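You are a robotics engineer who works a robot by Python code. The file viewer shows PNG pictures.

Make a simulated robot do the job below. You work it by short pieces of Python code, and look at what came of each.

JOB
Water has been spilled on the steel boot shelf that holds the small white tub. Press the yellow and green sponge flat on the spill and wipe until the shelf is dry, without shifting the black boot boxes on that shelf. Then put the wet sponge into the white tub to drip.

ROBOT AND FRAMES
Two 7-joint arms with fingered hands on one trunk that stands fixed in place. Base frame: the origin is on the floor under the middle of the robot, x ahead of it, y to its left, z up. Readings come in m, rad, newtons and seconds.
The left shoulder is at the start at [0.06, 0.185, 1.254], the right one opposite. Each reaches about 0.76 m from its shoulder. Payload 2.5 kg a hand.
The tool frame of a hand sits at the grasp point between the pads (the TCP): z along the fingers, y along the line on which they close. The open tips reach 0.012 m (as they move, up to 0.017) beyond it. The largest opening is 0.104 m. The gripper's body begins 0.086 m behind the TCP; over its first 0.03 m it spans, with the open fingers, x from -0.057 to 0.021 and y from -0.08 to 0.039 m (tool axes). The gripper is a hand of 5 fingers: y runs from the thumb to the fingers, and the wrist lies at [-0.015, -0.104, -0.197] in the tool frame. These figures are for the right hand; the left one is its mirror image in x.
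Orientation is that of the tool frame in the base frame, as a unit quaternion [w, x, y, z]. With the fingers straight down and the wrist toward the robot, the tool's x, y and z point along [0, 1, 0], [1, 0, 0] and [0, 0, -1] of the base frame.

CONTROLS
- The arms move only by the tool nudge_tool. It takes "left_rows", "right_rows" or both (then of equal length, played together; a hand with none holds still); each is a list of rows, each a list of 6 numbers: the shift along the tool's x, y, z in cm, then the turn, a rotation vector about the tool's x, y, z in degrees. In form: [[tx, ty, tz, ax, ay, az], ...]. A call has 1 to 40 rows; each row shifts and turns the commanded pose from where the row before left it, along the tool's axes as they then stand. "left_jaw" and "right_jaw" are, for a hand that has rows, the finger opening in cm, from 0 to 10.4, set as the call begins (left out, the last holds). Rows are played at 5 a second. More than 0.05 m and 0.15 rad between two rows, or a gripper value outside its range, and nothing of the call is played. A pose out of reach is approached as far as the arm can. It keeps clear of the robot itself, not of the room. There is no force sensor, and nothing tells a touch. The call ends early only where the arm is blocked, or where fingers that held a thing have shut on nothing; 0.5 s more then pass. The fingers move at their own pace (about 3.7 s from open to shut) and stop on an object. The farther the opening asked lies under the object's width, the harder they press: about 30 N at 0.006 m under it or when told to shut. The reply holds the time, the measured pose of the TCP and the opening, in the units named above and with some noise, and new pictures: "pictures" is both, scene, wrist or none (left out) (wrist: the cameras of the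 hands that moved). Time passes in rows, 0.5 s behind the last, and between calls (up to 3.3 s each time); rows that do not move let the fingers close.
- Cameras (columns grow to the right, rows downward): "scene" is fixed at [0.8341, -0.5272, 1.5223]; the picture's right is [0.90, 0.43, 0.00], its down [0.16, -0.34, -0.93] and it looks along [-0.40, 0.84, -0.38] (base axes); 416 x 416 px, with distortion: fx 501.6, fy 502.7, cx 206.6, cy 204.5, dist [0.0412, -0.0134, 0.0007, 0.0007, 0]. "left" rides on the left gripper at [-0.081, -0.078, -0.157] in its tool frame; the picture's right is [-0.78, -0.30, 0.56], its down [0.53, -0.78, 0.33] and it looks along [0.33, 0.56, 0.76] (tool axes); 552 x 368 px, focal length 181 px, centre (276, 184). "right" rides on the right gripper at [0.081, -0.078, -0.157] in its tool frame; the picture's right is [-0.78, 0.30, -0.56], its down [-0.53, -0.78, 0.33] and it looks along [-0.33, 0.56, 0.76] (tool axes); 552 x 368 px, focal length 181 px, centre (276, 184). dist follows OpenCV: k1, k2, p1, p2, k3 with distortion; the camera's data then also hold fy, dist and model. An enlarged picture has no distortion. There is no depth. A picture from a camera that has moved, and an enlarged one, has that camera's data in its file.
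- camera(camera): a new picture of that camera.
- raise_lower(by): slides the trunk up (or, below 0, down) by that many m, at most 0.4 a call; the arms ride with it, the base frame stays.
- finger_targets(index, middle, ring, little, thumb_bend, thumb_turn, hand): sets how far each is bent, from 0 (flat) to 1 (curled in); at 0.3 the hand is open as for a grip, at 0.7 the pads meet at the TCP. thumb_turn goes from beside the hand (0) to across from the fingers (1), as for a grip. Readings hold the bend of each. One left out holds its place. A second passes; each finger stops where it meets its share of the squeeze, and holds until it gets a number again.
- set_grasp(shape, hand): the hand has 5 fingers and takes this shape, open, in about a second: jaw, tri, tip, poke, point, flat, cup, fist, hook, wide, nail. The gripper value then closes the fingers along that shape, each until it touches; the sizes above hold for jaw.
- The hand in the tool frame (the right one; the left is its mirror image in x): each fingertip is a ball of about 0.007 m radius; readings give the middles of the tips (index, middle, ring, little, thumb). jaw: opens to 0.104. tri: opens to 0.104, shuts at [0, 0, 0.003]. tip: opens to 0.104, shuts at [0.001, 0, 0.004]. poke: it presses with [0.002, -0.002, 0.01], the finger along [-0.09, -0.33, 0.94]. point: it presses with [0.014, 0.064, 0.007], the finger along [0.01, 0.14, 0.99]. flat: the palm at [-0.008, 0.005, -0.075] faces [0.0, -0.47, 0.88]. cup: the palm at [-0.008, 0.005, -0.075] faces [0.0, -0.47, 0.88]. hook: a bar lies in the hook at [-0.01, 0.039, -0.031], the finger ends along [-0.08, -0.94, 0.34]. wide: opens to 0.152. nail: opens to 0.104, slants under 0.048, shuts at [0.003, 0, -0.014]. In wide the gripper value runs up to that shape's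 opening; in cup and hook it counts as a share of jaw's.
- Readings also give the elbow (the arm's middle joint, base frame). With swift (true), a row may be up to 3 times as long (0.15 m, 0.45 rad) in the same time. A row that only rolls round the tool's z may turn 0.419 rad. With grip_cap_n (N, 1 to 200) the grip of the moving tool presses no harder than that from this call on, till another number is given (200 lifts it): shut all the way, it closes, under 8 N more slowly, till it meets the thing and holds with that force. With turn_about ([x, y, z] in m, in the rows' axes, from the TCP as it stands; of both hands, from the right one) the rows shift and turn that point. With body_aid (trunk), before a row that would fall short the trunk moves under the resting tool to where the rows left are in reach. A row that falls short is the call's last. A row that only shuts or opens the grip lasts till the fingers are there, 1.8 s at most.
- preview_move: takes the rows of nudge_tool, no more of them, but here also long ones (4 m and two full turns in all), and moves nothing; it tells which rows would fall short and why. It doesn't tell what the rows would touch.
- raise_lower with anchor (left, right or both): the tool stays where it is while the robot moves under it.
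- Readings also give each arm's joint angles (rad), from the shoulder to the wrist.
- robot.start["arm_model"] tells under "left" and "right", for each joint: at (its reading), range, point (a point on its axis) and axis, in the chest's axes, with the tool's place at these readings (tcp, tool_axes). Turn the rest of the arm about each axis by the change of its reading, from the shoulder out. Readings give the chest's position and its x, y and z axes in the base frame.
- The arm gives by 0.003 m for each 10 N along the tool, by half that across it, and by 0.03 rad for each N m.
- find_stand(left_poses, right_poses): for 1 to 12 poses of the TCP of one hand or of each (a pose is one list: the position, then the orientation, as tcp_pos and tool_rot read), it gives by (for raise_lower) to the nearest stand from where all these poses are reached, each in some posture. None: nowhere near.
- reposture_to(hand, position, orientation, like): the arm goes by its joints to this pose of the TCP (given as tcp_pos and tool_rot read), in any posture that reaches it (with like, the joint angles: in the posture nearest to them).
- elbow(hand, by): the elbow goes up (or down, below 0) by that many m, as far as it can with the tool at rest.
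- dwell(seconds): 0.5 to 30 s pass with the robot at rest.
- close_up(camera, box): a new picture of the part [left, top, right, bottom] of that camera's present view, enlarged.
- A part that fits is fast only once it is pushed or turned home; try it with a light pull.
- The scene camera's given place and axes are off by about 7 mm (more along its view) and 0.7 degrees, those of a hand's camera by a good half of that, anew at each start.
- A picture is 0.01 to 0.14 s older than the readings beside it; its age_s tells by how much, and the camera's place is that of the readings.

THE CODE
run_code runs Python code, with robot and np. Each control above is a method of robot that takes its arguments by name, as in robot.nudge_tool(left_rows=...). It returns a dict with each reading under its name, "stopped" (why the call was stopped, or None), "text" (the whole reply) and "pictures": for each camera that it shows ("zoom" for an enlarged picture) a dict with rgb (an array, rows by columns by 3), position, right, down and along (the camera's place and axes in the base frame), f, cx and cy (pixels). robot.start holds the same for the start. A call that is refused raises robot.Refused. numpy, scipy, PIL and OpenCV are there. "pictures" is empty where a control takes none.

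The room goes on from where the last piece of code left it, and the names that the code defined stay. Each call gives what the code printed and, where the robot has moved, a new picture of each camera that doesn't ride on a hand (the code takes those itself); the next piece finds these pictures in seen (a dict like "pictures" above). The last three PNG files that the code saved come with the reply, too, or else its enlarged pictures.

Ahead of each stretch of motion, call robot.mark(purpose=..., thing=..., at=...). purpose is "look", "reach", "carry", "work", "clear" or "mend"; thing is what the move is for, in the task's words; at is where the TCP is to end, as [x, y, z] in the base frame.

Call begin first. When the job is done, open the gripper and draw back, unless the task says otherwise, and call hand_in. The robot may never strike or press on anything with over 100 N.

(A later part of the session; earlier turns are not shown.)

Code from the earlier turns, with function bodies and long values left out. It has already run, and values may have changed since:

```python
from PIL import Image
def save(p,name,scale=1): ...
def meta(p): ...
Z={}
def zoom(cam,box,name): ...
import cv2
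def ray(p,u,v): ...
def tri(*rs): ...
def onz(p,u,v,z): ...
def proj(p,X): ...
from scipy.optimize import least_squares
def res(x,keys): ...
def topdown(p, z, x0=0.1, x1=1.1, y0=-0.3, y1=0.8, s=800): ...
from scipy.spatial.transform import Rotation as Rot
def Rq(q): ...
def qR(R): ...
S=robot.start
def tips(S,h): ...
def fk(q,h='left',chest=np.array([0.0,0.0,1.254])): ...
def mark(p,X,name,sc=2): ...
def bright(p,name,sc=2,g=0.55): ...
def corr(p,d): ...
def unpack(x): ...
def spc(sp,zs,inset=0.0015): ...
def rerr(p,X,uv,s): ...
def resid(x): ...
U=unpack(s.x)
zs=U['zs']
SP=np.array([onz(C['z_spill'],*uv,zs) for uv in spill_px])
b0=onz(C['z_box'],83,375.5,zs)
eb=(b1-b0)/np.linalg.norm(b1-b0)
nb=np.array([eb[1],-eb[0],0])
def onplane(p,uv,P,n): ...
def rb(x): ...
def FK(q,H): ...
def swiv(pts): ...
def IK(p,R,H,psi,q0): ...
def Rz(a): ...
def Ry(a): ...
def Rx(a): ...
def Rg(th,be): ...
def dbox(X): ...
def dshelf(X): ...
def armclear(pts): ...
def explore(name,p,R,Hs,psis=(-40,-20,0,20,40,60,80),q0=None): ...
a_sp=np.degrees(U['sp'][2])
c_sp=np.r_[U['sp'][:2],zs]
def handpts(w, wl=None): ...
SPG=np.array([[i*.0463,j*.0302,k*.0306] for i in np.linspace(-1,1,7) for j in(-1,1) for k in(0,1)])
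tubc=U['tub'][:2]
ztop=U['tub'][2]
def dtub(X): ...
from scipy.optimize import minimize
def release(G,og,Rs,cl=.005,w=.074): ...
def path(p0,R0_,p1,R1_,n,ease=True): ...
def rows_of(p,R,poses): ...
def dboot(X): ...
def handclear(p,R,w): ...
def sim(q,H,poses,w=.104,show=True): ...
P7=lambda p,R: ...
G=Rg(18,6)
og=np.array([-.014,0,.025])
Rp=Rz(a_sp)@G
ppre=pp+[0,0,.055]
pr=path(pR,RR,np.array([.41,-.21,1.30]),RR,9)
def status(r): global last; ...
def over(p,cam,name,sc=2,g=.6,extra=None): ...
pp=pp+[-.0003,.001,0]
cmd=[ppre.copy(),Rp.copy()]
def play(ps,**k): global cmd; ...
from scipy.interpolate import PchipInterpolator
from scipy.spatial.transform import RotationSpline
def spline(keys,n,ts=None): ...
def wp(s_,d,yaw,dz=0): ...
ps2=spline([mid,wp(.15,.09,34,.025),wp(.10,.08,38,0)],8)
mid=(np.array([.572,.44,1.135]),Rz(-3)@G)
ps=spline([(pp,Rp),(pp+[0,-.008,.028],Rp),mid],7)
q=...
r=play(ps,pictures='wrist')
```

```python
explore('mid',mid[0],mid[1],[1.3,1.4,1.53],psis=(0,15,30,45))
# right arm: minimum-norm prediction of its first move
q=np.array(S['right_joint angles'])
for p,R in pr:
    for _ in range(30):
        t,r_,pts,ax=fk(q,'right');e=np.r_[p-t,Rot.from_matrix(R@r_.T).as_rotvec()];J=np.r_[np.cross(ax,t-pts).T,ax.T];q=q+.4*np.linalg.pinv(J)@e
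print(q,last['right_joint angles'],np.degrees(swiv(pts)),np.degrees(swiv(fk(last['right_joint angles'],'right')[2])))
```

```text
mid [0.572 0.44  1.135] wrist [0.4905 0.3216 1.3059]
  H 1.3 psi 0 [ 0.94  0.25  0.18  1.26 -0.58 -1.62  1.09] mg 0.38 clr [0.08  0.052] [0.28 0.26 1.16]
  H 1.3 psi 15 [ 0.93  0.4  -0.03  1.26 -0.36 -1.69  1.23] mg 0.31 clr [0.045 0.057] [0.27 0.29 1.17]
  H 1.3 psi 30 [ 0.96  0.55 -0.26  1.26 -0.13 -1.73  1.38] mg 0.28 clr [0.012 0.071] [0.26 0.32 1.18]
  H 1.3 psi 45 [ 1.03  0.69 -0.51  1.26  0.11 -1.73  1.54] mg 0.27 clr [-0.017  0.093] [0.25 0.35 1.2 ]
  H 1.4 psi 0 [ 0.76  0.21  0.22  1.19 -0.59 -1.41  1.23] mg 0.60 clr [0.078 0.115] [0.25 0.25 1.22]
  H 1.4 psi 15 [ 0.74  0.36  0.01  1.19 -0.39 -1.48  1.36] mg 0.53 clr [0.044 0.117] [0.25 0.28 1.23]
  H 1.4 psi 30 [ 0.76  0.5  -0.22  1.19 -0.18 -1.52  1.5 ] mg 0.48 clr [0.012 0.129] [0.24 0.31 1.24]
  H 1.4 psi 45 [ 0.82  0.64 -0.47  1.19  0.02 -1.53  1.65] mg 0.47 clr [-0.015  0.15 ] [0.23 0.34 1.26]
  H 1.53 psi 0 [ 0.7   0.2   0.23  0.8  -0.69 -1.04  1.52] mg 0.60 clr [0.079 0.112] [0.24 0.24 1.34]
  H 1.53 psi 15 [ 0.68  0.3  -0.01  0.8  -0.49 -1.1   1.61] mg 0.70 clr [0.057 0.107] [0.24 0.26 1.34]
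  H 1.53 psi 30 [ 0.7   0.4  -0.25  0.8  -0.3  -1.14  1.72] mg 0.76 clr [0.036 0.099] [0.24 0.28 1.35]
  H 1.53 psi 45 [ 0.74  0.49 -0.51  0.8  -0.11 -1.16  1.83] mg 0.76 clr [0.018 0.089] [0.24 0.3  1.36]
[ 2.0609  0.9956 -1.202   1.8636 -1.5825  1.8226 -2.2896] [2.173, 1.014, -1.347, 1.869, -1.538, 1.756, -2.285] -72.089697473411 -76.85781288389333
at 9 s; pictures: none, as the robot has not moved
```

```python
r=robot.raise_lower(by=0.10,anchor='left');status(r)
pts=FK(np.array(r['left_joint angles']),r['chest position'][2])[2]
if r['stopped'] is None and np.degrees(swiv(pts))<6:
    r=robot.raise_lower(by=0.175,anchor='left');status(r)
print(r['text'])
```

```text
t 11.5 stopped None tcp [0.5723 0.4401 1.1347] w 0.04 H 1.3541 q [ 0.845  0.175  0.283  1.246 -0.654 -1.482  1.105] psi -6 elbow [0.2702, 0.2373, 1.1941] clr [0.092 0.085] [0.047 0.084 0.056 0.317] bend [0.55, 0.56, 0.59, 0.61, 0.51, 1.0]
t 14.6 stopped None tcp [0.5724 0.4403 1.1348] w 0.04 H 1.5283 q [ 0.698  0.183  0.276  0.805 -0.721 -1.03   1.491] psi -3 elbow [0.2455, 0.2378, 1.3391] clr [0.083 0.114] [0.047 0.084 0.056 0.317] bend [0.55, 0.56, 0.59, 0.61, 0.51, 1.0]
time: 14.6
left_tcp_pos: [0.5724, 0.4403, 1.1348]
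left_tool_rot: [0.156, 0.035, 0.986, 0.047]
left_width: 0.04
left_shape: jaw
left_bend: [0.55, 0.56, 0.59, 0.61, 0.51, 1.0]
left_fingertips: [[-0.0059, 0.0262, 0.0039], [0.0105, 0.0247, 0.0043], [0.0283, 0.0212, -0.0002], [0.0432, 0.0216, -0.0115], [-0.0007, -0.0344, 0.0029]]
left_joint angles: [0.698, 0.183, 0.276, 0.805, -0.721, -1.03, 1.491]
left_elbow: [0.2455, 0.2378, 1.3391]
right_tcp_pos: [0.41, -0.2082, 1.5734]
right_tool_rot: [-0.001, 0.707, 0.707, 0.0]
right_width: 0.1035
right_shape: jaw
right_bend: [0.3, 0.3, 0.3, 0.3, 0.3, 0.97]
right_fingertips: [[0.0056, 0.0578, 0.0028], [-0.0109, 0.0585, 0.0042], [-0.0275, 0.0592, -0.0005], [-0.043, 0.0575, -0.0193], [0.0001, -0.0587, 0.0015]]
right_joint angles: [2.19, 1.018, -1.37, 1.873, -1.531, 1.745, -2.285]
right_elbow: [0.1867, -0.4052, 1.6258]
trunk travel left (down, up): [-0.924, 0.016]
chest position: [0.0006, -0.0011, 1.5283]
chest axes: [[1.0, 0.0, 0.0], [0.0, 1.0, 0.0], [0.0, 0.0, 1.0]]
at 15 s; pictures: scene
```

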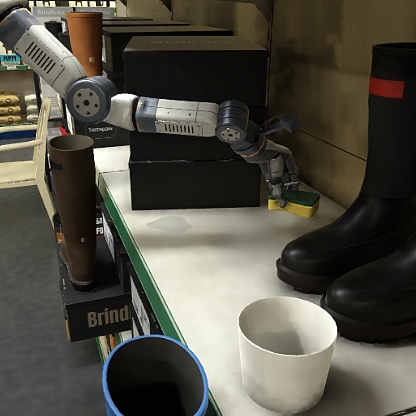

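```python
zoom('scene',[110,180,210,280],'spill_ref')
zoom('scene',[258,168,328,238],'k_sc');zoom('left',[230,165,360,280],'k_l')
bright(Z['spill_ref'],'c.png',g=1);bright(Z['k_sc'],'a.png');bright(Z['k_l'],'b.png')
```

```text
spill_ref (416, 416, 3) {'position': [0.8341, -0.5272, 1.5223], 'right': [0.9034, 0.4288, 0.0], 'down': [0.1627, -0.3429, -0.9252], 'along': [-0.3967, 0.8358, -0.3796], 'f': 2089.3, 'cx': 401.7, 'cy': 102.1, 'age_s': 0.088}
k_sc (416, 416, 3) {'position': [0.8341, -0.5272, 1.5223], 'right': [0.9034, 0.4288, 0.0], 'down': [0.1627, -0.3429, -0.9252], 'along': [-0.3967, 0.8358, -0.3796], 'f': 2987.4, 'cx': -305.7, 'cy': 216.8, 'age_s': 0.088}
k_l (368, 552, 3) {'position': [0.5962, 0.3424, 1.3001], 'right': [0.8937, -0.3144, -0.32], 'down': [-0.4461, -0.6982, -0.56], 'along': [-0.0474, 0.6432, -0.7643], 'f': 579.8, 'cx': 215.2, 'cy': 60.8, 'age_s': 0.056}
at 15 s; pictures: c.png, a.png, b.png
```

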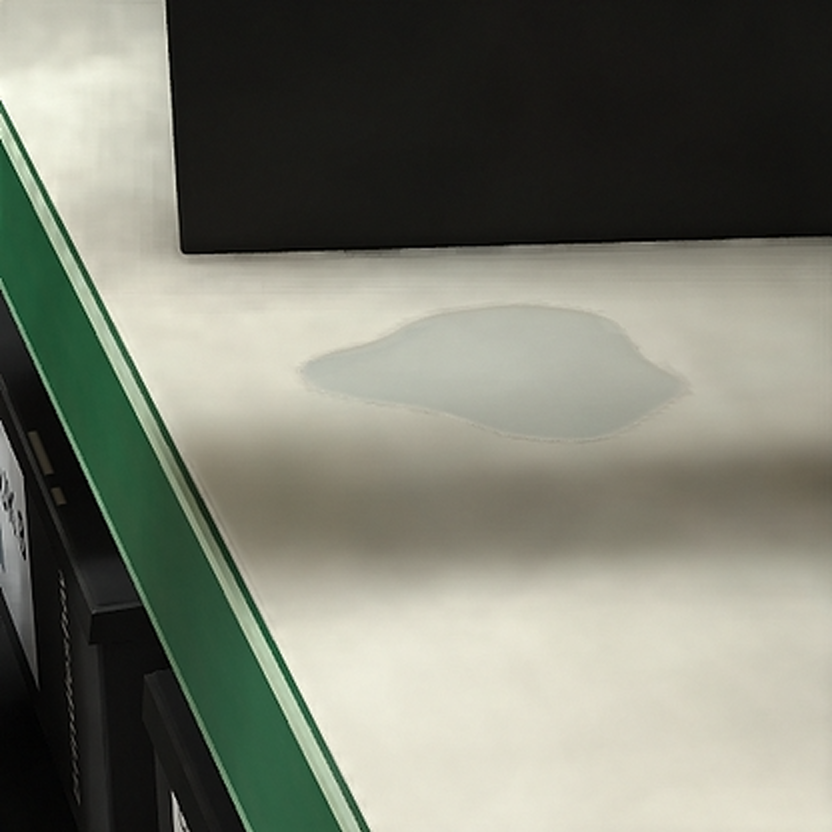

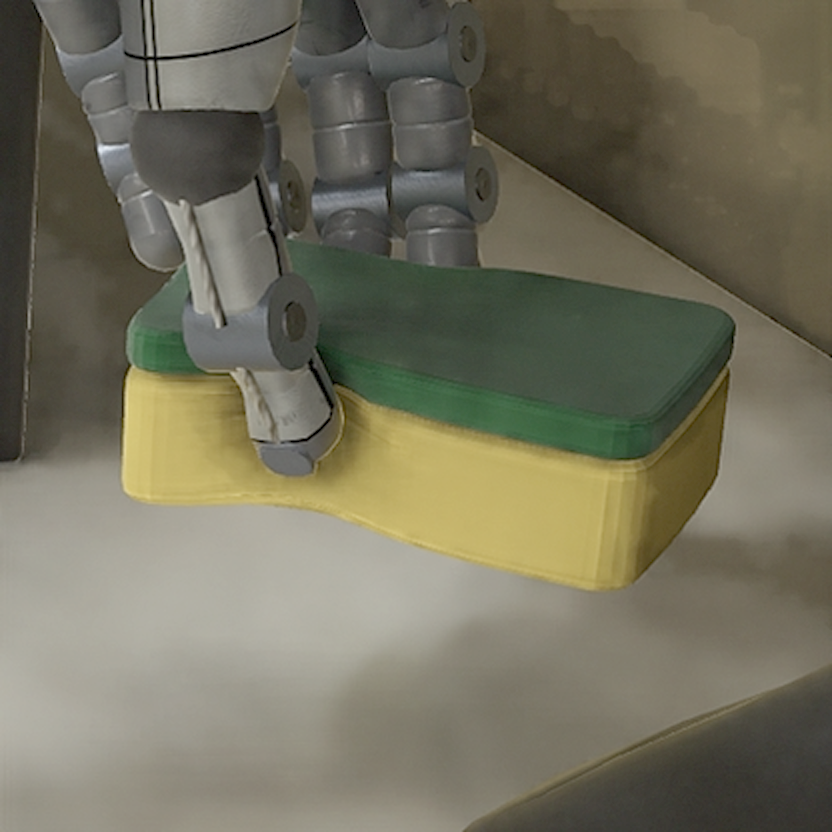

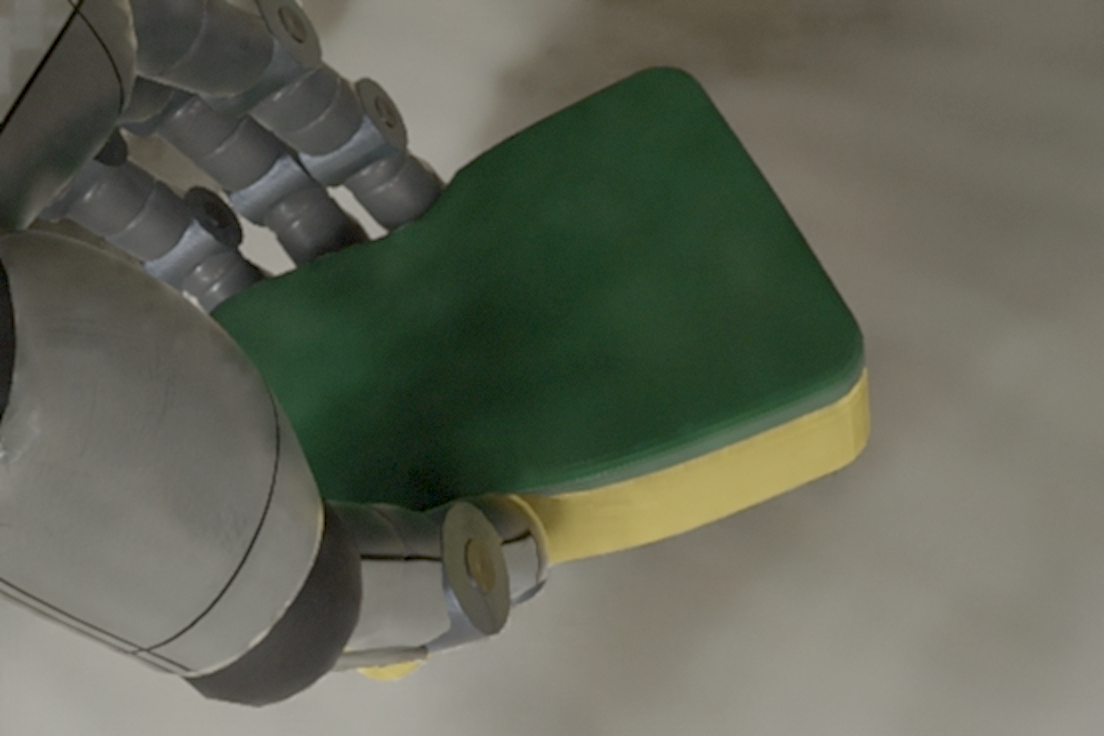

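```python
A_,B_=corr(Z['k_sc'],U['cam'][0]),corr(Z['k_l'],U['cam'][1])
o_=mid[0]-Rz(-3)@og
obs=[((1,1,1),(729,313),(680,69)),((1,-1,1),(640,419),(853,355)),((1,-1,0),(622,589),(864,449)),((-1,-1,0),(127,493),(372,677)),((-1,-1,1),(133,326),None)]
for ijk,a,b in obs[:4]:
    X,e=tri(ray(A_,*np.array(a)/2),ray(B_,*np.array(b)/2));print(ijk,(X-o_)@Rz(-3),e)
def rf(x):
    Rr=Rz(-3)@Rot.from_rotvec(x[3:]).as_matrix();o=[]
    for (i,j,k),a,b in obs:
        X=o_+Rz(-3)@x[:3]+Rr@np.array([i*.045,j*.029,k*.030]);o+=rerr(A_,X,np.array(a)/2,.001)
        if b:o+=rerr(B_,X,np.array(b)/2,.001)
    return o
s3=least_squares(rf,np.zeros(6));print(s3.x[:3],np.degrees(s3.x[3:]),np.abs(s3.fun).max())
```

```text
(1, 1, 1) [0.045  0.0255 0.0278] [0.0, 0.0]
(1, -1, 1) [ 0.0461 -0.0326  0.0288] [0.0008, 0.0008]
(1, -1, 0) [ 0.0458 -0.035  -0.0014] [0.0013, 0.0013]
(-1, -1, 0) [-0.0407 -0.0398  0.0009] [0.0005, 0.0005]
[ 0.001  -0.0071 -0.0014] [-1.7308  0.0722  2.1164] 2.4587583847886854
at 15 s; pictures: none, as the robot has not moved
```

```python
og=np.array([-.015,.0065,.0262]);YW=40
psA=spline([mid,wp(.22,.118,16,.04),wp(.11,.091,37,.028),wp(.089,.087,YW,.010)],14)+[wp(.088,.087,YW,z) for z in(.004,-.0005,-.004)]
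q=sim(last['left_joint angles'],1.529,psA,w=.034)
def loop(n,N,dz,sc=.096,dc=.089,a=.032,b=.018,ph=np.pi):
    return [wp(sc+a*np.cos(ph+2*np.pi*i/n),dc+b*np.sin(ph+2*np.pi*i/n),YW,dz) for i in range(N)]
L=loop(10,11,-.004);sim(q,1.529,L,w=.034)
print(robot.preview_move(left_rows=rows_of(*cmd,psA+L))['text'])
```

```text
[0.56  0.433 1.134] [ 0.64  0.15  0.28  0.9  -0.73 -1.09  1.5 ] psi -3 [0.089 0.123] [0.047 0.094 0.055 0.314]
[0.544 0.425 1.133] [ 0.58  0.12  0.29  1.01 -0.75 -1.15  1.52] psi -4 [0.097 0.132] [0.047 0.106 0.055 0.311]
[0.527 0.416 1.132] [ 0.52  0.08  0.29  1.11 -0.78 -1.22  1.54] psi -5 [0.108 0.14 ] [0.047 0.119 0.053 0.309]
[0.508 0.407 1.131] [ 0.47  0.04  0.3   1.21 -0.81 -1.28  1.57] psi -6 [0.115 0.147] [0.047 0.134 0.052 0.308]
[0.488 0.398 1.129] [ 0.41  0.    0.3   1.29 -0.84 -1.33  1.6 ] psi -8 [0.122 0.153] [0.046 0.149 0.051 0.307]
[0.467 0.389 1.128] [ 0.36 -0.04  0.3   1.37 -0.88 -1.39  1.64] psi -9 [0.13  0.158] [0.045 0.165 0.049 0.308]
[0.446 0.38  1.126] [ 0.32 -0.08  0.3   1.44 -0.93 -1.44  1.68] psi -11 [0.137 0.161] [0.044 0.18  0.047 0.311]
[0.425 0.373 1.124] [ 0.28 -0.12  0.3   1.49 -0.97 -1.5   1.72] psi -13 [0.144 0.164] [0.042 0.195 0.046 0.316]
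[0.405 0.366 1.123] [ 0.24 -0.15  0.3   1.54 -1.   -1.54  1.77] psi -15 [0.149 0.165] [0.039 0.206 0.044 0.322]
[0.385 0.36  1.121] [ 0.21 -0.18  0.31  1.58 -1.04 -1.58  1.81] psi -17 [0.154 0.167] [0.036 0.214 0.042 0.327]
[0.367 0.355 1.119] [ 0.17 -0.21  0.31  1.62 -1.06 -1.61  1.85] psi -19 [0.158 0.167] [0.034 0.222 0.04  0.33 ]
[0.351 0.349 1.116] [ 0.14 -0.24  0.32  1.65 -1.08 -1.63  1.88] psi -20 [0.16  0.167] [0.032 0.229 0.037 0.333]
[0.338 0.344 1.109] [ 0.11 -0.26  0.32  1.66 -1.09 -1.64  1.92] psi -21 [0.162 0.167] [0.03  0.233 0.03  0.335]
[0.327 0.34  1.097] [ 0.08 -0.28  0.32  1.65 -1.1  -1.63  1.97] psi -23 [0.164 0.167] [0.029 0.232 0.018 0.335]
[0.326 0.34  1.091] [ 0.08 -0.28  0.33  1.63 -1.09 -1.61  1.99] psi -23 [0.164 0.161] [0.029 0.229 0.012 0.334]
[0.326 0.34  1.086] [ 0.08 -0.27  0.33  1.61 -1.09 -1.6   2.01] psi -23 [0.164 0.157] [0.029 0.227 0.007 0.332]
[0.326 0.34  1.083] [ 0.08 -0.27  0.33  1.6  -1.09 -1.6   2.02] psi -23 [0.163 0.153] [0.029 0.225 0.004 0.331]
[0.306 0.326 1.083] [-0.   -0.31  0.3   1.68 -1.11 -1.6   2.02] psi -25 [0.17  0.155] [0.031 0.24  0.004 0.342]
[0.306 0.338 1.083] [ 0.01 -0.29  0.32  1.68 -1.08 -1.59  2.  ] psi -23 [0.16  0.154] [0.021 0.241 0.004 0.347]
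[0.317 0.352 1.083] [ 0.05 -0.25  0.35  1.63 -1.06 -1.58  1.99] psi -21 [0.151 0.153] [0.014 0.234 0.004 0.345]
[0.334 0.361 1.083] [ 0.12 -0.22  0.37  1.56 -1.05 -1.58  1.99] psi -19 [0.147 0.153] [0.014 0.221 0.004 0.336]
[0.352 0.364 1.083] [ 0.18 -0.2   0.37  1.48 -1.06 -1.58  2.01] psi -19 [0.15  0.153] [0.021 0.208 0.004 0.324]
[0.362 0.357 1.083] [ 0.22 -0.2   0.36  1.43 -1.07 -1.59  2.03] psi -20 [0.157 0.153] [0.031 0.199 0.004 0.312]
[0.362 0.345 1.083] [ 0.21 -0.23  0.34  1.44 -1.09 -1.6   2.05] psi -21 [0.166 0.153] [0.042 0.197 0.004 0.305]
[0.351 0.332 1.083] [ 0.16 -0.26  0.32  1.49 -1.1  -1.61  2.05] psi -23 [0.175 0.153] [0.049 0.204 0.004 0.307]
[0.334 0.322 1.083] [ 0.1  -0.3   0.3   1.57 -1.12 -1.62  2.05] psi -25 [0.179 0.153] [0.049 0.217 0.004 0.316]
[0.317 0.32  1.083] [ 0.03 -0.32  0.29  1.64 -1.12 -1.61  2.04] psi -26 [0.178 0.154] [0.042 0.231 0.004 0.33 ]
[0.306 0.326 1.083] [-0.   -0.31  0.3   1.68 -1.1  -1.6   2.02] psi -25 [0.17  0.155] [0.031 0.24  0.004 0.342]
every row is in reach
left fingertips at the last pose, as now bent (base frame): [[0.295, 0.351, 1.084], [0.283, 0.34, 1.078], [0.271, 0.326, 1.077], [0.258, 0.314, 1.083], [0.329, 0.302, 1.077]]
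at 15 s; pictures: scene
```

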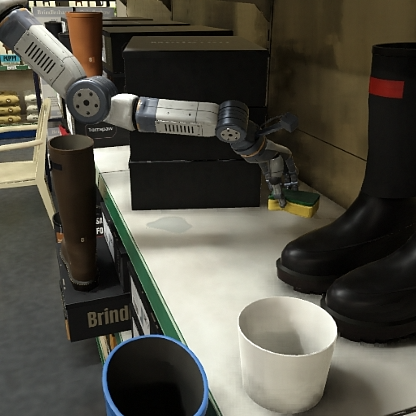

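```python
YW=42
psA=spline([mid,wp(.22,.118,17,.04),wp(.11,.091,39,.028),wp(.089,.087,YW,.010)],14)+[wp(.088,.087,YW,z) for z in(.004,-.0005,-.004)]
robot.mark(purpose='carry',thing='yellow and green sponge onto the spill',at=[float(v) for v in psA[-1][0]])
r=play(psA,pictures='wrist')
print(tips(r,'left')-[0,0,zs],r['left_fingertips'])
print('fk',FK(np.array(r['left_joint angles']),r['chest position'][2])[0]-cmd[0])
zoom('scene',[110,160,220,270],'n_sc');zoom('left',[200,130,400,310],'n_l')
over(Z['n_sc'],0,'a.png',g=1,extra=SP);over(Z['n_l'],1,'b.png',g=1,extra=SP);save(r['pictures']['left'],'c.png',2)
```

```text
t 18.2 stopped None tcp [0.3254 0.3398 1.0843] w 0.0405 H 1.528 q [ 0.044  0.038  0.009  1.585 -0.744 -1.881  2.234] psi 3 elbow [0.0914, 0.1916, 1.2594] clr [0.134 0.154] [0.028 0.224 0.006 0.329] bend [0.55, 0.56, 0.59, 0.61, 0.52, 1.0]
 err mm [-1.   0.8  1.6] deg [-0.12  0.24  0.03]
[[0.3129 0.3639 0.0246]
 [0.302  0.3528 0.0191]
 [0.2906 0.338  0.0176]
 [0.2777 0.3261 0.0239]
 [0.3493 0.3156 0.0176]] [[-0.0059, 0.0262, 0.0039], [0.0105, 0.0247, 0.0043], [0.0283, 0.0212, -0.0002], [0.0432, 0.0216, -0.0115], [-0.0007, -0.0344, 0.0029]]
fk [-0.0004  0.0011  0.0008]
n_sc (416, 416, 3) {'position': [0.8341, -0.5272, 1.5223], 'right': [0.9034, 0.4288, 0.0], 'down': [0.1627, -0.3429, -0.9252], 'along': [-0.3967, 0.8358, -0.3796], 'f': 1898.6, 'cx': 365.0, 'cy': 168.4, 'age_s': 0.037}
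n_l (368, 552, 3) {'position': [0.4117, 0.2885, 1.2495], 'right': [0.8523, 0.4123, -0.3219], 'down': [0.1801, -0.809, -0.5595], 'along': [-0.4911, 0.4189, -0.7637], 'f': 370.4, 'cx': 226.9, 'cy': 110.4, 'age_s': 0.038}
at 18 s; pictures: scene, a.png, b.png, c.png
```

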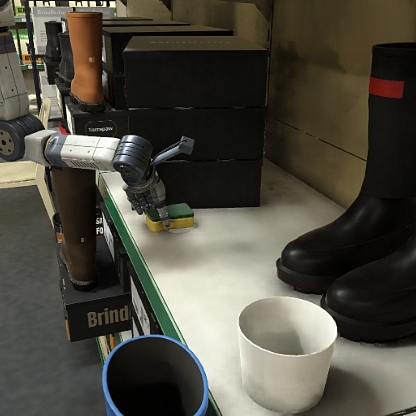

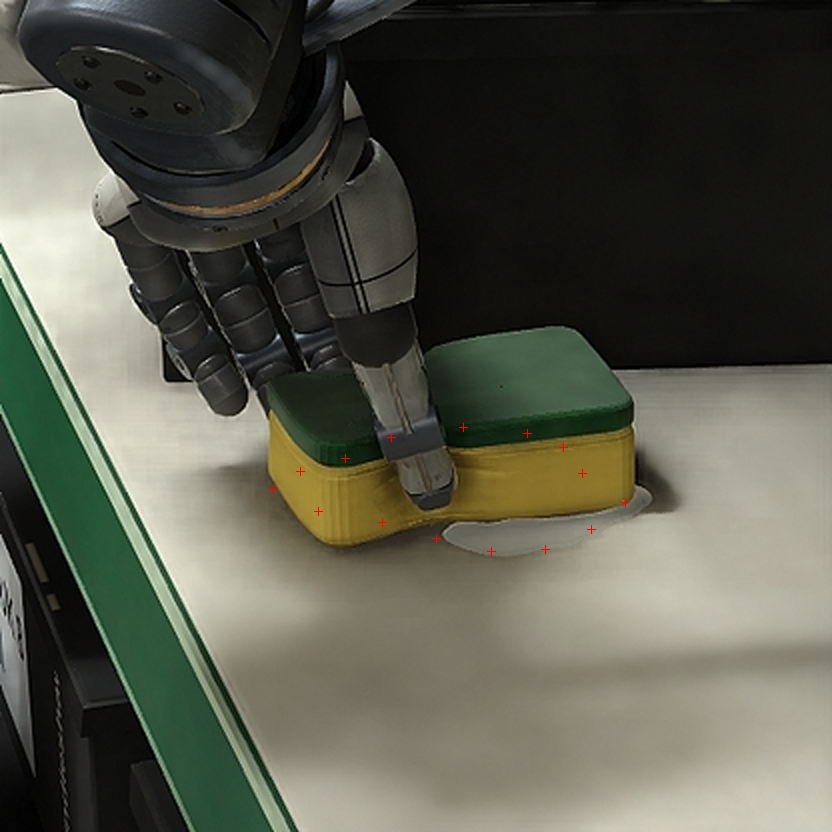

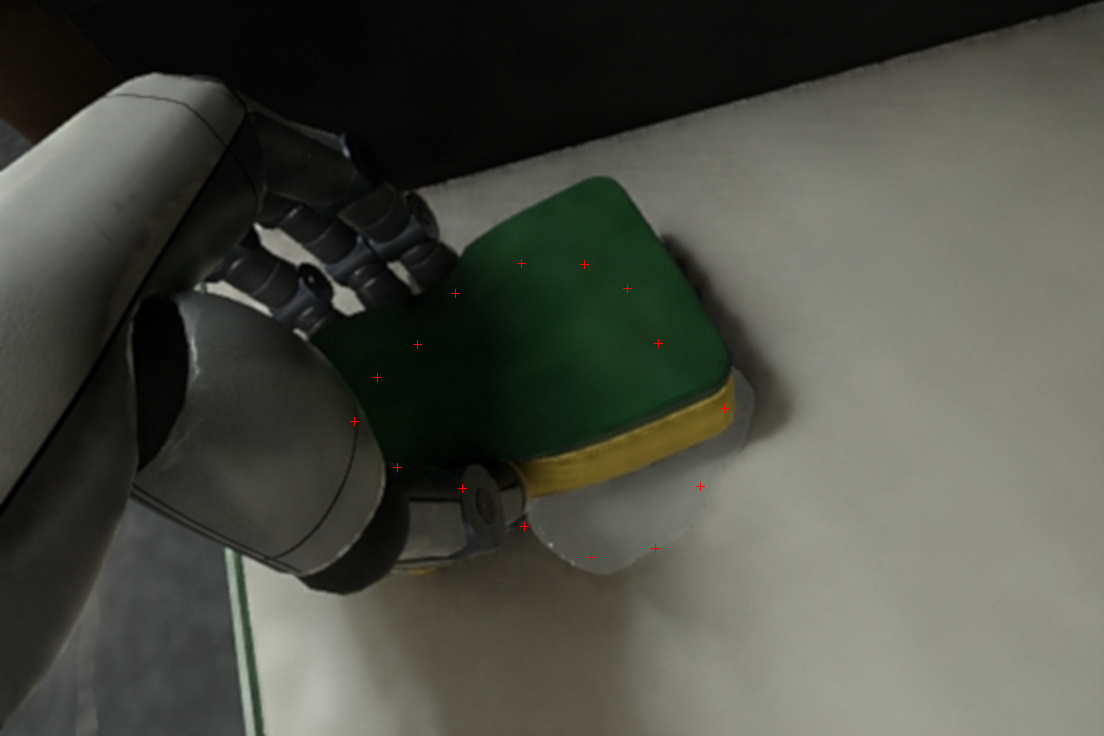

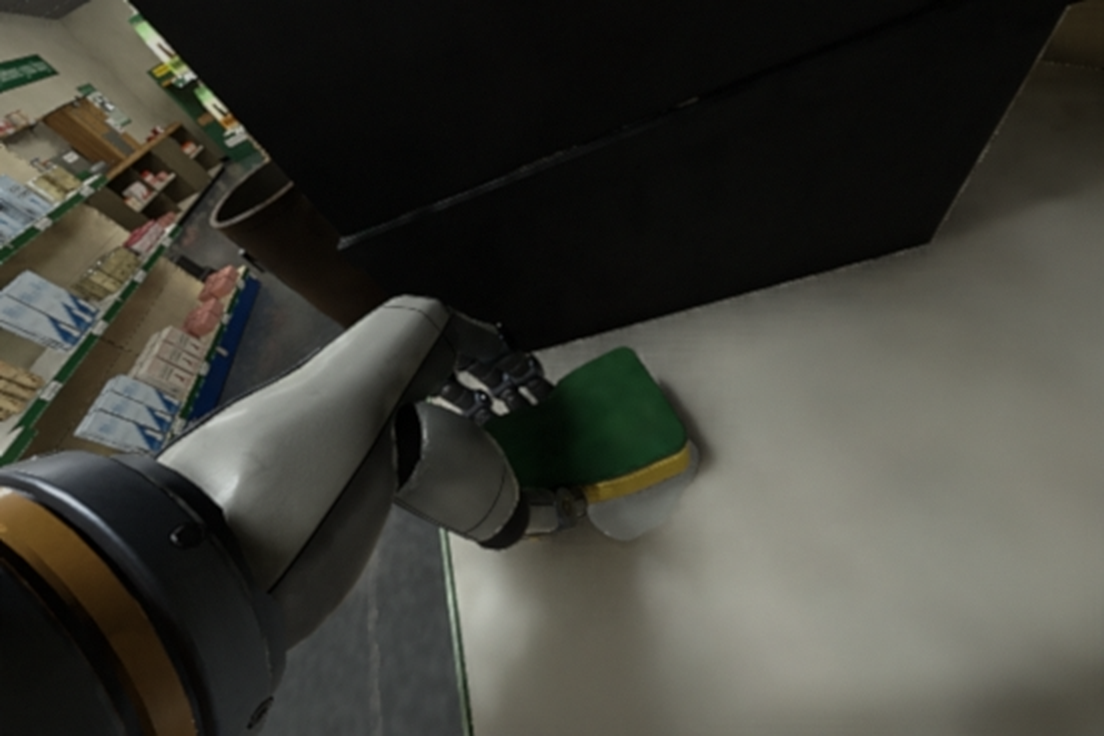

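```python
from scipy.interpolate import CubicSpline
def wipe(keys,step=.011,dz=-.006):
    K=np.array(keys);t=np.r_[0,np.cumsum(np.linalg.norm(np.diff(K,axis=0),axis=1))];n=int(np.ceil(t[-1]/step))
    X=PchipInterpolator(t,K)(np.linspace(0,t[-1],n+1)[1:]);print(n,X.min(0),X.max(0))
    return [wp(a,b,YW,dz) for a,b in X]
W=wipe([(.088,.087),(.088,.106),(.104,.119),(.128,.114),(.137,.093),(.122,.075),(.088,.072),(.064,.078),(.066,.096),(.09,.103),(.13,.098),(.185,.095)])
print(min(handclear(p,R,.034)[0] for p,R in W))
robot.mark(purpose='work',thing='spill on the steel boot shelf',at=[float(v) for v in W[-1][0]])
r=play(W,pictures='wrist')
print(tips(r,'left')-[0,0,zs],r['left_fingertips'])
print('fk',FK(np.array(r['left_joint angles']),r['chest position'][2])[0]-cmd[0])
zoom('scene',[115,160,245,290],'n_sc');zoom('left',[160,150,400,340],'n_l')
save(Z['n_sc'],'a.png',2);over(Z['n_l'],1,'b.png',g=1,extra=SP)
```

```text
28 [0.0643 0.072 ] [0.185  0.1188]
0.016010644071920634
t 24.3 stopped None tcp [0.4148 0.379  1.0822] w 0.0409 H 1.5283 q [ 0.407  0.091  0.068  1.093 -0.721 -1.728  2.255] psi 4 elbow [0.1876, 0.2131, 1.2923] clr [0.113 0.149] [0.038 0.164 0.004 0.283] bend [0.55, 0.56, 0.59, 0.61, 0.52, 1.0]
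 err mm [-0.  -0.6  1.5] deg [-0.08  0.13  0.02]
[[0.4023 0.4031 0.0225]
 [0.3914 0.392  0.017 ]
 [0.3801 0.3777 0.0154]
 [0.3671 0.3653 0.0217]
 [0.4387 0.3548 0.0155]] [[-0.0059, 0.0262, 0.0039], [0.0105, 0.0247, 0.0043], [0.028, 0.0215, 0.0], [0.0432, 0.0216, -0.0115], [-0.0007, -0.0344, 0.0029]]
fk [-0.0001  0.0005  0.001 ]
n_sc (416, 416, 3) {'position': [0.8341, -0.5272, 1.5223], 'right': [0.9034, 0.4288, 0.0], 'down': [0.1627, -0.3429, -0.9252], 'along': [-0.3967, 0.8358, -0.3796], 'f': 1606.3, 'cx': 293.0, 'cy': 142.7, 'age_s': 0.079}
n_l (368, 552, 3) {'position': [0.4996, 0.33, 1.2472], 'right': [0.8524, 0.4127, -0.3212], 'down': [0.1807, -0.8088, -0.5597], 'along': [-0.4907, 0.419, -0.764], 'f': 350.9, 'cx': 268.3, 'cy': 65.9, 'age_s': 0.047}
at 24 s; pictures: scene, n_l.png, a.png, b.png
```

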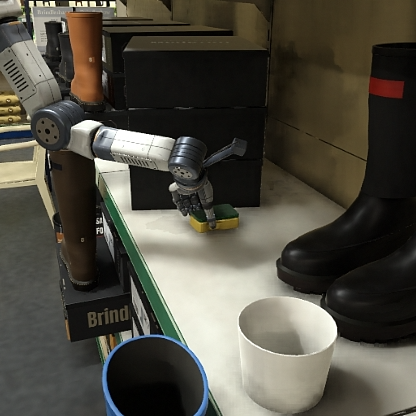

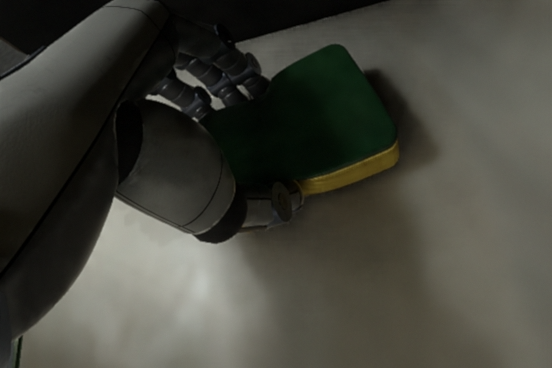

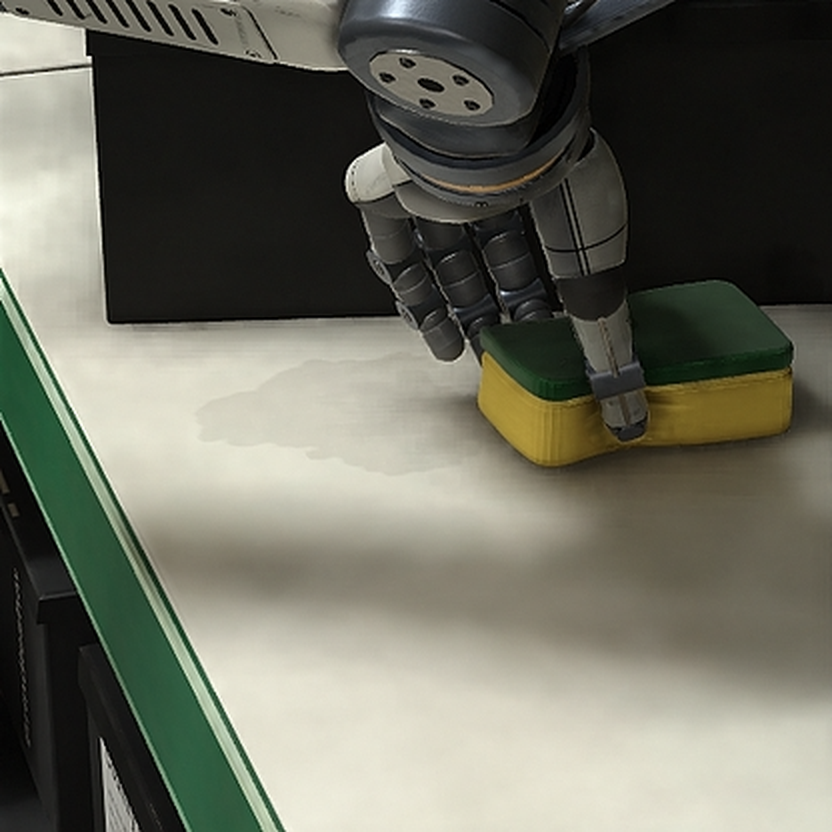

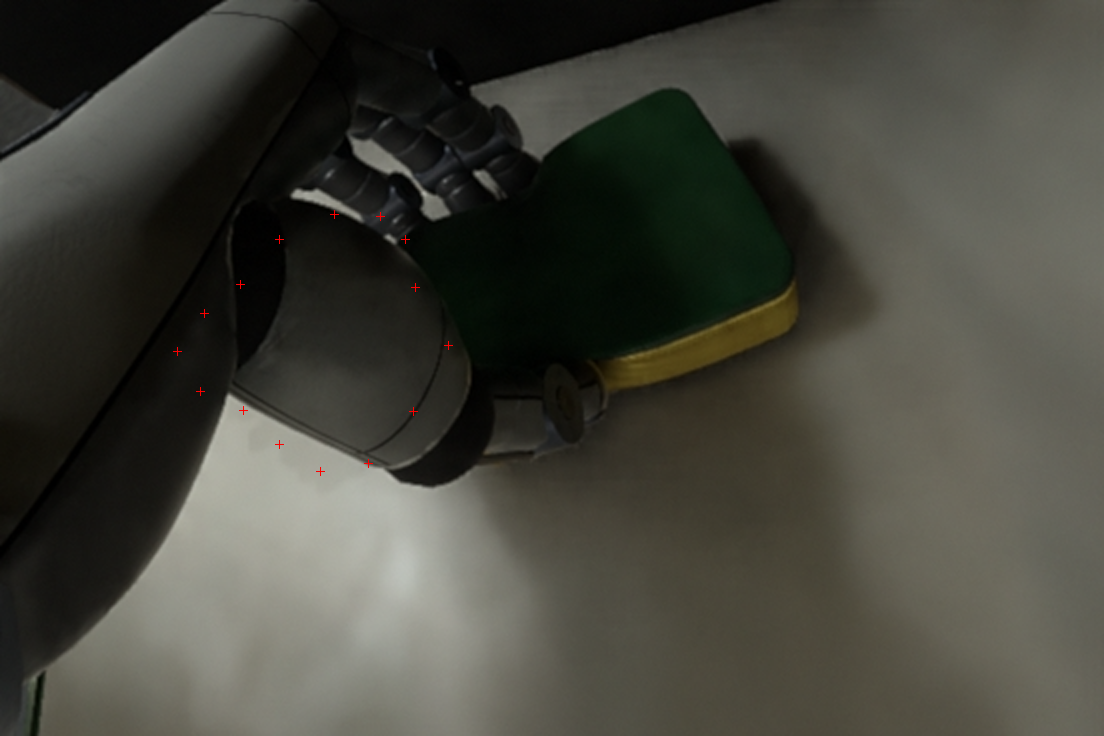

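```python
def sdview(p,cam,name,s0=-.02,s1=.26,d0=-.01,d1=.19,sc=4000,lo=None,hi=None):
    c=corr(p,U['cam'][cam]);Wd=int((s1-s0)*sc);Hh=int((d1-d0)*sc)
    ss,dd=np.meshgrid(s0+np.arange(Wd)/sc,d0+np.arange(Hh)/sc);X=b0+ss.reshape(-1,1)*eb+dd.reshape(-1,1)*nb
    uv=proj(c,X).astype(np.float32);im=cv2.remap(p['rgb'],uv[:,0].reshape(Hh,Wd),uv[:,1].reshape(Hh,Wd),cv2.INTER_CUBIC)
    g=np.log(im.astype(float).mean(2)+5);g=g-cv2.GaussianBlur(g,(0,0),25);im=np.repeat(np.clip(128+g*2500,0,255).astype(np.uint8)[...,None],3,2)
    for a in np.arange(0,s1,.02):cv2.putText(im,'%d'%round(a*100),(int((a-s0)*sc)-5,Hh-12),0,.45,(255,0,0),1);cv2.line(im,(int((a-s0)*sc),Hh-8),(int((a-s0)*sc),Hh),(255,0,0))
    for a in np.arange(0,d1,.02):cv2.putText(im,'-%d'%round(a*100),(0,int((a-d0)*sc)+4),0,.45,(255,0,0),1)
    Image.fromarray(im).save(name)
p=zoom('scene',[128,188,202,262],'d1');save(p,'a.png',2);sdview(p,0,'b.png')
```

```text
d1 (416, 416, 3) {'position': [0.8341, -0.5272, 1.5223], 'right': [0.9034, 0.4288, 0.0], 'down': [0.1627, -0.3429, -0.9252], 'along': [-0.3967, 0.8358, -0.3796], 'f': 2820.8, 'cx': 441.8, 'cy': 92.9, 'age_s': 0.079}
at 24 s; pictures: d1.png, a.png, b.png
```

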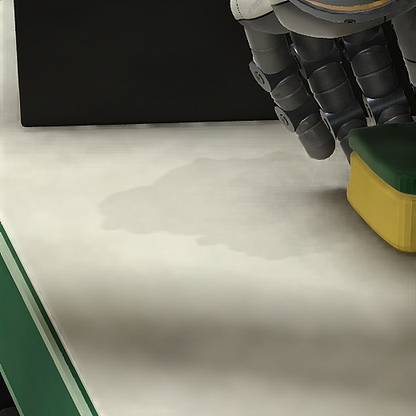

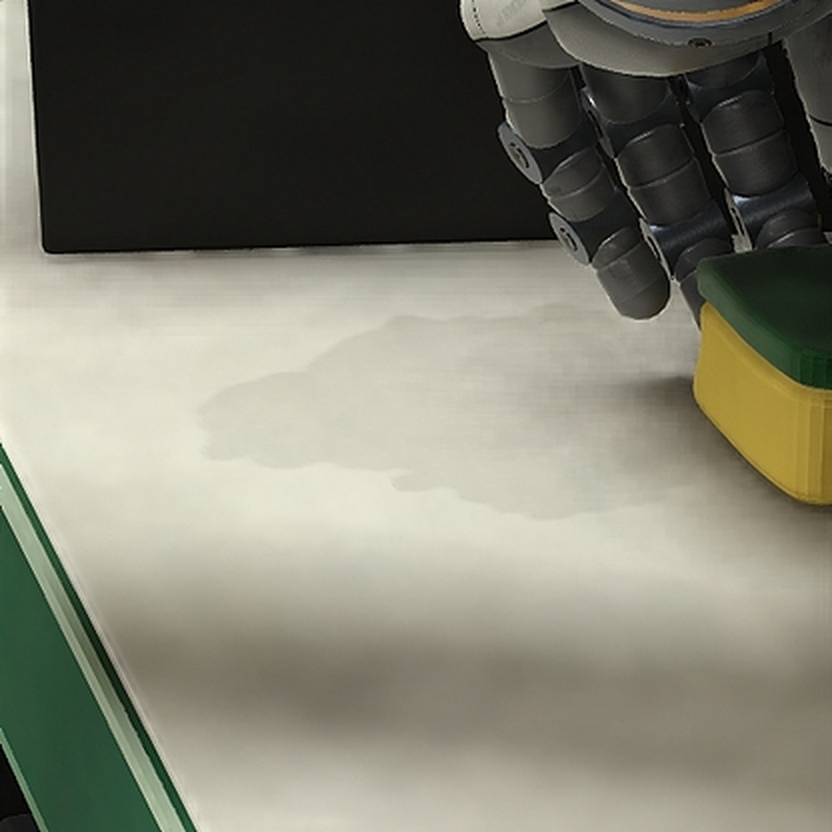

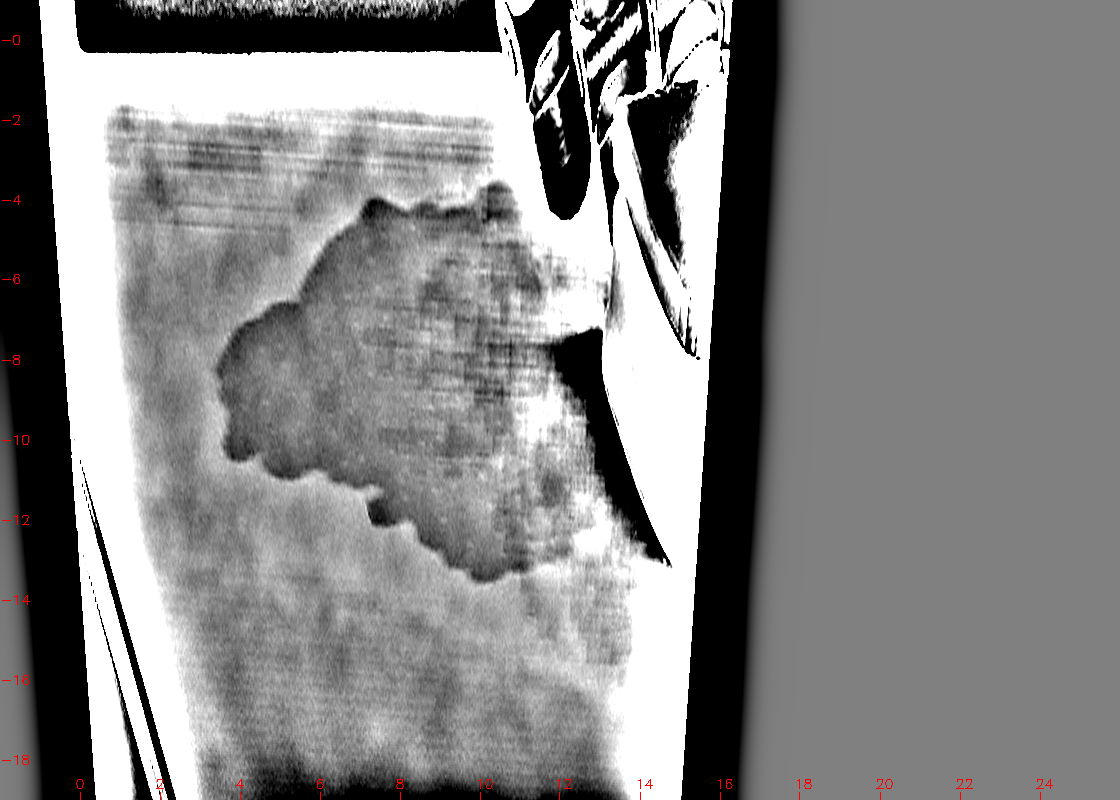

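```python
def contrast(p,cam=0):
    c=corr(p,U['cam'][cam]);g=cv2.GaussianBlur(p['rgb'].astype(float).mean(2),(0,0),1.2);out=[]
    for a,b in[((.039,.084),(.030,.084)),((.064,.057),(.057,.051)),((.052,.104),(.051,.115)),((.090,.121),(.085,.131)),((.045,.073),(.040,.064))]:
        uv=proj(c,[b0+eb*a[0]+nb*a[1],b0+eb*b[0]+nb*b[1]]).round().astype(int);out.append(g[uv[0,1],uv[0,0]]/g[uv[1,1],uv[1,0]])
    return np.round(out,3),round(float(np.mean(out)),3)
print(contrast(Z['d1']))
W=wipe([(.185,.095),(.15,.077),(.12,.069),(.08,.069),(.060,.076),(.062,.094),(.085,.113),(.12,.119),(.16,.116),(.215,.112)],step=.012,dz=-.008)
print(min(handclear(p,R,.034)[0] for p,R in W))
robot.mark(purpose='work',thing='spill on the steel boot shelf',at=[float(v) for v in W[-1][0]])
r=play(W,pictures='wrist')
print(tips(r,'left')[:,2]-zs,r['left_fingertips'])
print('fk',FK(np.array(r['left_joint angles']),r['chest position'][2])[0]-cmd[0])
p=zoom('scene',[128,180,218,270],'d2');save(p,'a.png',2);sdview(p,0,'b.png');print(contrast(p));save(r['pictures']['left'],'c.png',2)
```

```text
(array([0.945, 0.933, 0.933, 0.941, 0.952]), 0.941)
26 [0.06  0.069] [0.215 0.119]
0.01300296279284919
t 29.8 stopped None tcp [0.45   0.3796 1.0795] w 0.0406 H 1.5284 q [ 0.592  0.089  0.061  0.794 -0.728 -1.642  2.332] psi 3 elbow [0.2255, 0.2129, 1.3169] clr [0.11  0.134] [0.055 0.138 0.001 0.259] bend [0.55, 0.56, 0.59, 0.61, 0.53, 1.0]
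 err mm [0.7 0.1 0.8] deg [-0.1   0.12  0.13]
[0.0198 0.0143 0.0128 0.019  0.0128] [[-0.0059, 0.0262, 0.0039], [0.0105, 0.0247, 0.0043], [0.0279, 0.0218, -0.0001], [0.0432, 0.0216, -0.0115], [-0.0007, -0.0344, 0.0029]]
fk [0.0012 0.0001 0.0004]
d2 (416, 416, 3) {'position': [0.8341, -0.5272, 1.5223], 'right': [0.9034, 0.4288, 0.0], 'down': [0.1627, -0.3429, -0.9252], 'along': [-0.3967, 0.8358, -0.3796], 'f': 2318.5, 'cx': 363.2, 'cy': 113.4, 'age_s': 0.039}
(array([0.961, 0.96 , 0.984, 1.006, 0.966]), 0.975)
at 30 s; pictures: scene, a.png, b.png, c.png
```

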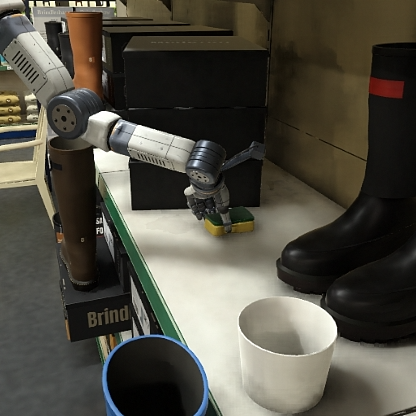

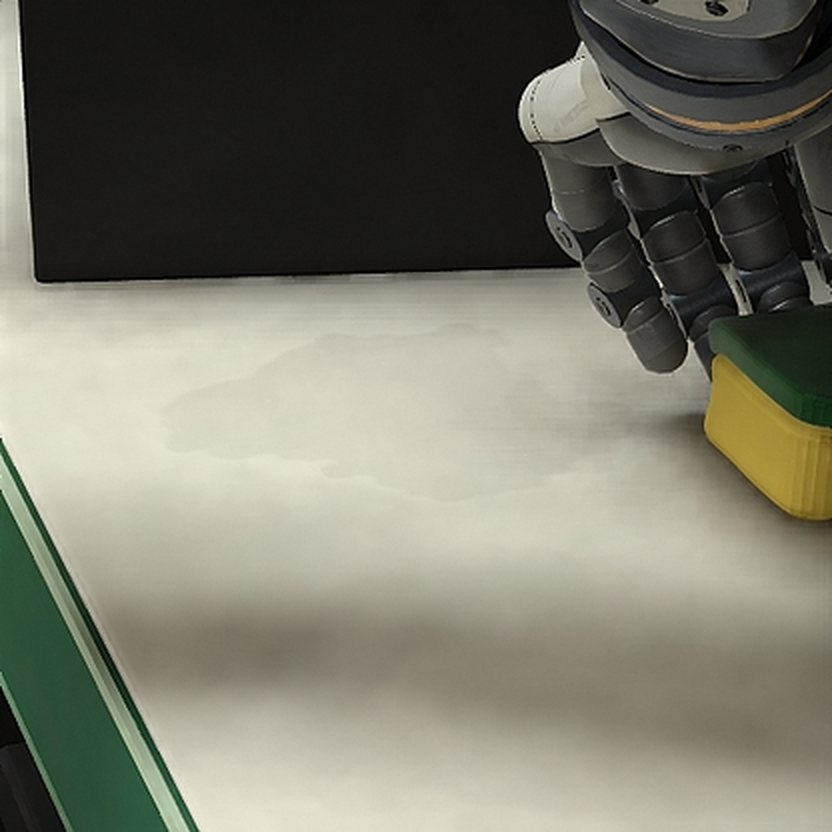

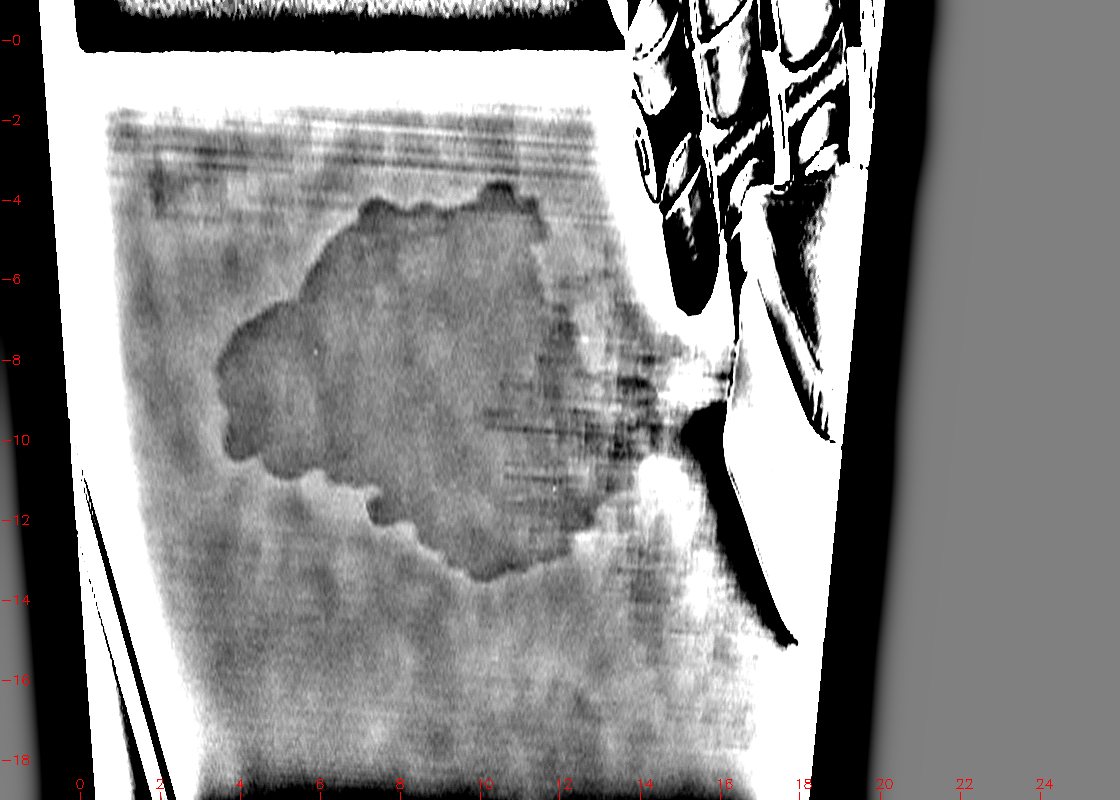

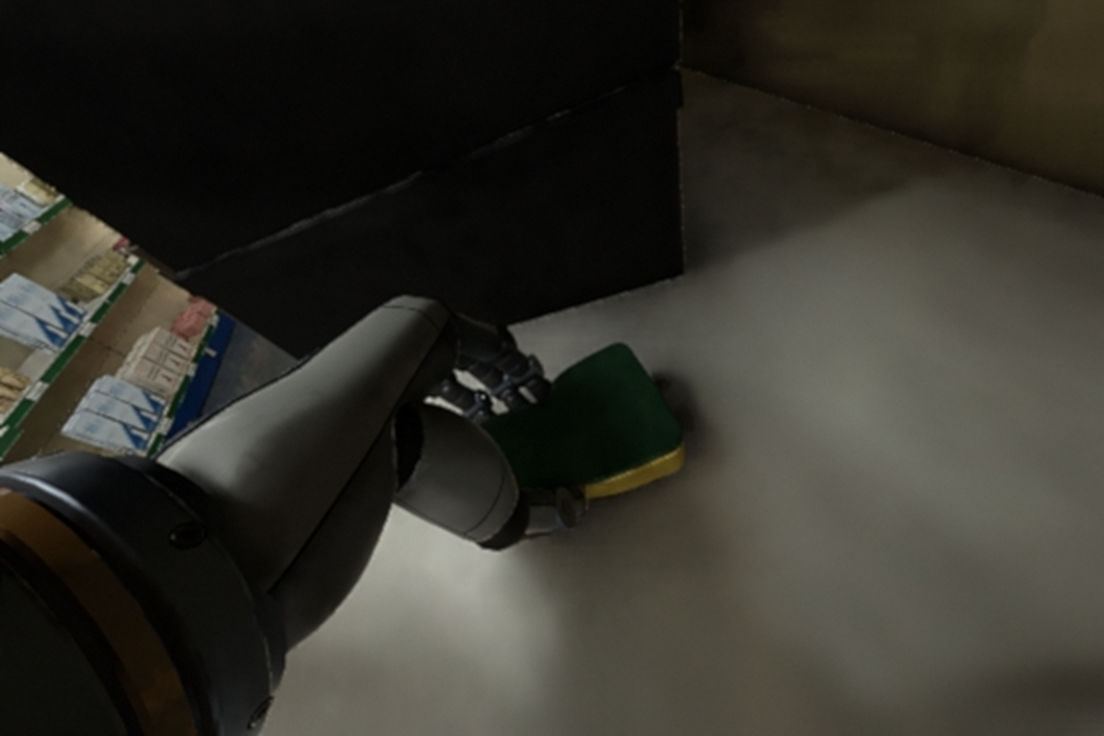

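```python
from scipy.optimize import differential_evolution
def release2(G,og,Rs,cl=.006,w=.072):
    hp=np.r_[handpts(w),handpts(.04)];hs=hp[:,:3]@G.T+og;A=hs@Rs.T;B=SPG@Rs.T
    def clr(x):
        X=B+x;r=np.hypot(*(X[:,:2]-tubc).T);Y=A+x;ry=np.hypot(*(Y[:,:2]-tubc).T)
        dh=dtub(Y)-hp[:,3];dh=np.where((Y[:,2]<ztop)&(ry>.059),-.02,dh)
        return min(dh.min(),(.049+.1*(X[:,2]-zs)-r+np.maximum(X[:,2]-ztop,0)).min())
    for drop in np.arange(.004,.05,.003):
        z=zs+.003+drop-B[:,2].min()
        s=minimize(lambda x:-clr(np.r_[x,z]),tubc-B[:,:2].mean(0),method='Nelder-Mead',options=dict(xatol=1e-4,fatol=1e-5,initial_simplex=tubc-B[:,:2].mean(0)+np.array([[0,0],[.005,0],[0,.005]])))
        if -s.fun>=cl:break
    return np.r_[s.x,z],drop,-s.fun
for al in(60,68,76):
    for roll in(0,6,12,18):
        Rs=Rx(roll)@Ry(al);x,drop,c=release2(G,og,Rs)
        w=x+Rs@(og+G@np.array([.015,-.104,-.197]))-np.r_[tubc,0]
        print(al,roll,'drop %.3f cl %.4f'%(drop,c),x-np.r_[tubc,0],'wrist',round(np.hypot(w[0],w[1]),3),round(w[2],3),round(np.degrees(np.arctan2(w[1],w[0]))))
```

```text
60 0 drop 0.025 cl 0.0065 [-0.0195 -0.0056  1.1286] wrist 0.161 1.305 -49
60 6 drop 0.016 cl 0.0063 [-0.0184 -0.0032  1.1226] wrist 0.174 1.286 -52
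60 12 drop 0.016 cl 0.0063 [-0.0221  0.0004  1.125 ] wrist 0.182 1.274 -55
60 18 drop 0.019 cl 0.0065 [-0.0233  0.0037  1.13  ] wrist 0.191 1.262 -58
68 0 drop 0.022 cl 0.0067 [-0.0178 -0.0063  1.1285] wrist 0.179 1.286 -43
68 6 drop 0.016 cl 0.0061 [-0.0226 -0.0033  1.1254] wrist 0.185 1.27 -47
68 12 drop 0.019 cl 0.0071 [-0.0252 -0.0001  1.1308] wrist 0.192 1.261 -50
68 18 drop 0.019 cl 0.0064 [-0.027   0.0037  1.1327] wrist 0.197 1.247 -52
76 0 drop 0.025 cl 0.0068 [-0.0227 -0.006   1.1335] wrist 0.191 1.269 -40
76 6 drop 0.022 cl 0.0068 [-0.0236 -0.0038  1.1334] wrist 0.198 1.256 -42
76 12 drop 0.025 cl 0.0090 [-0.0259  0.0002  1.1388] wrist 0.201 1.247 -45
76 18 drop 0.034 cl 0.0103 [-0.0218  0.0004  1.1496] wrist 0.212 1.242 -46
at 30 s; pictures: none, as the robot has not moved
```

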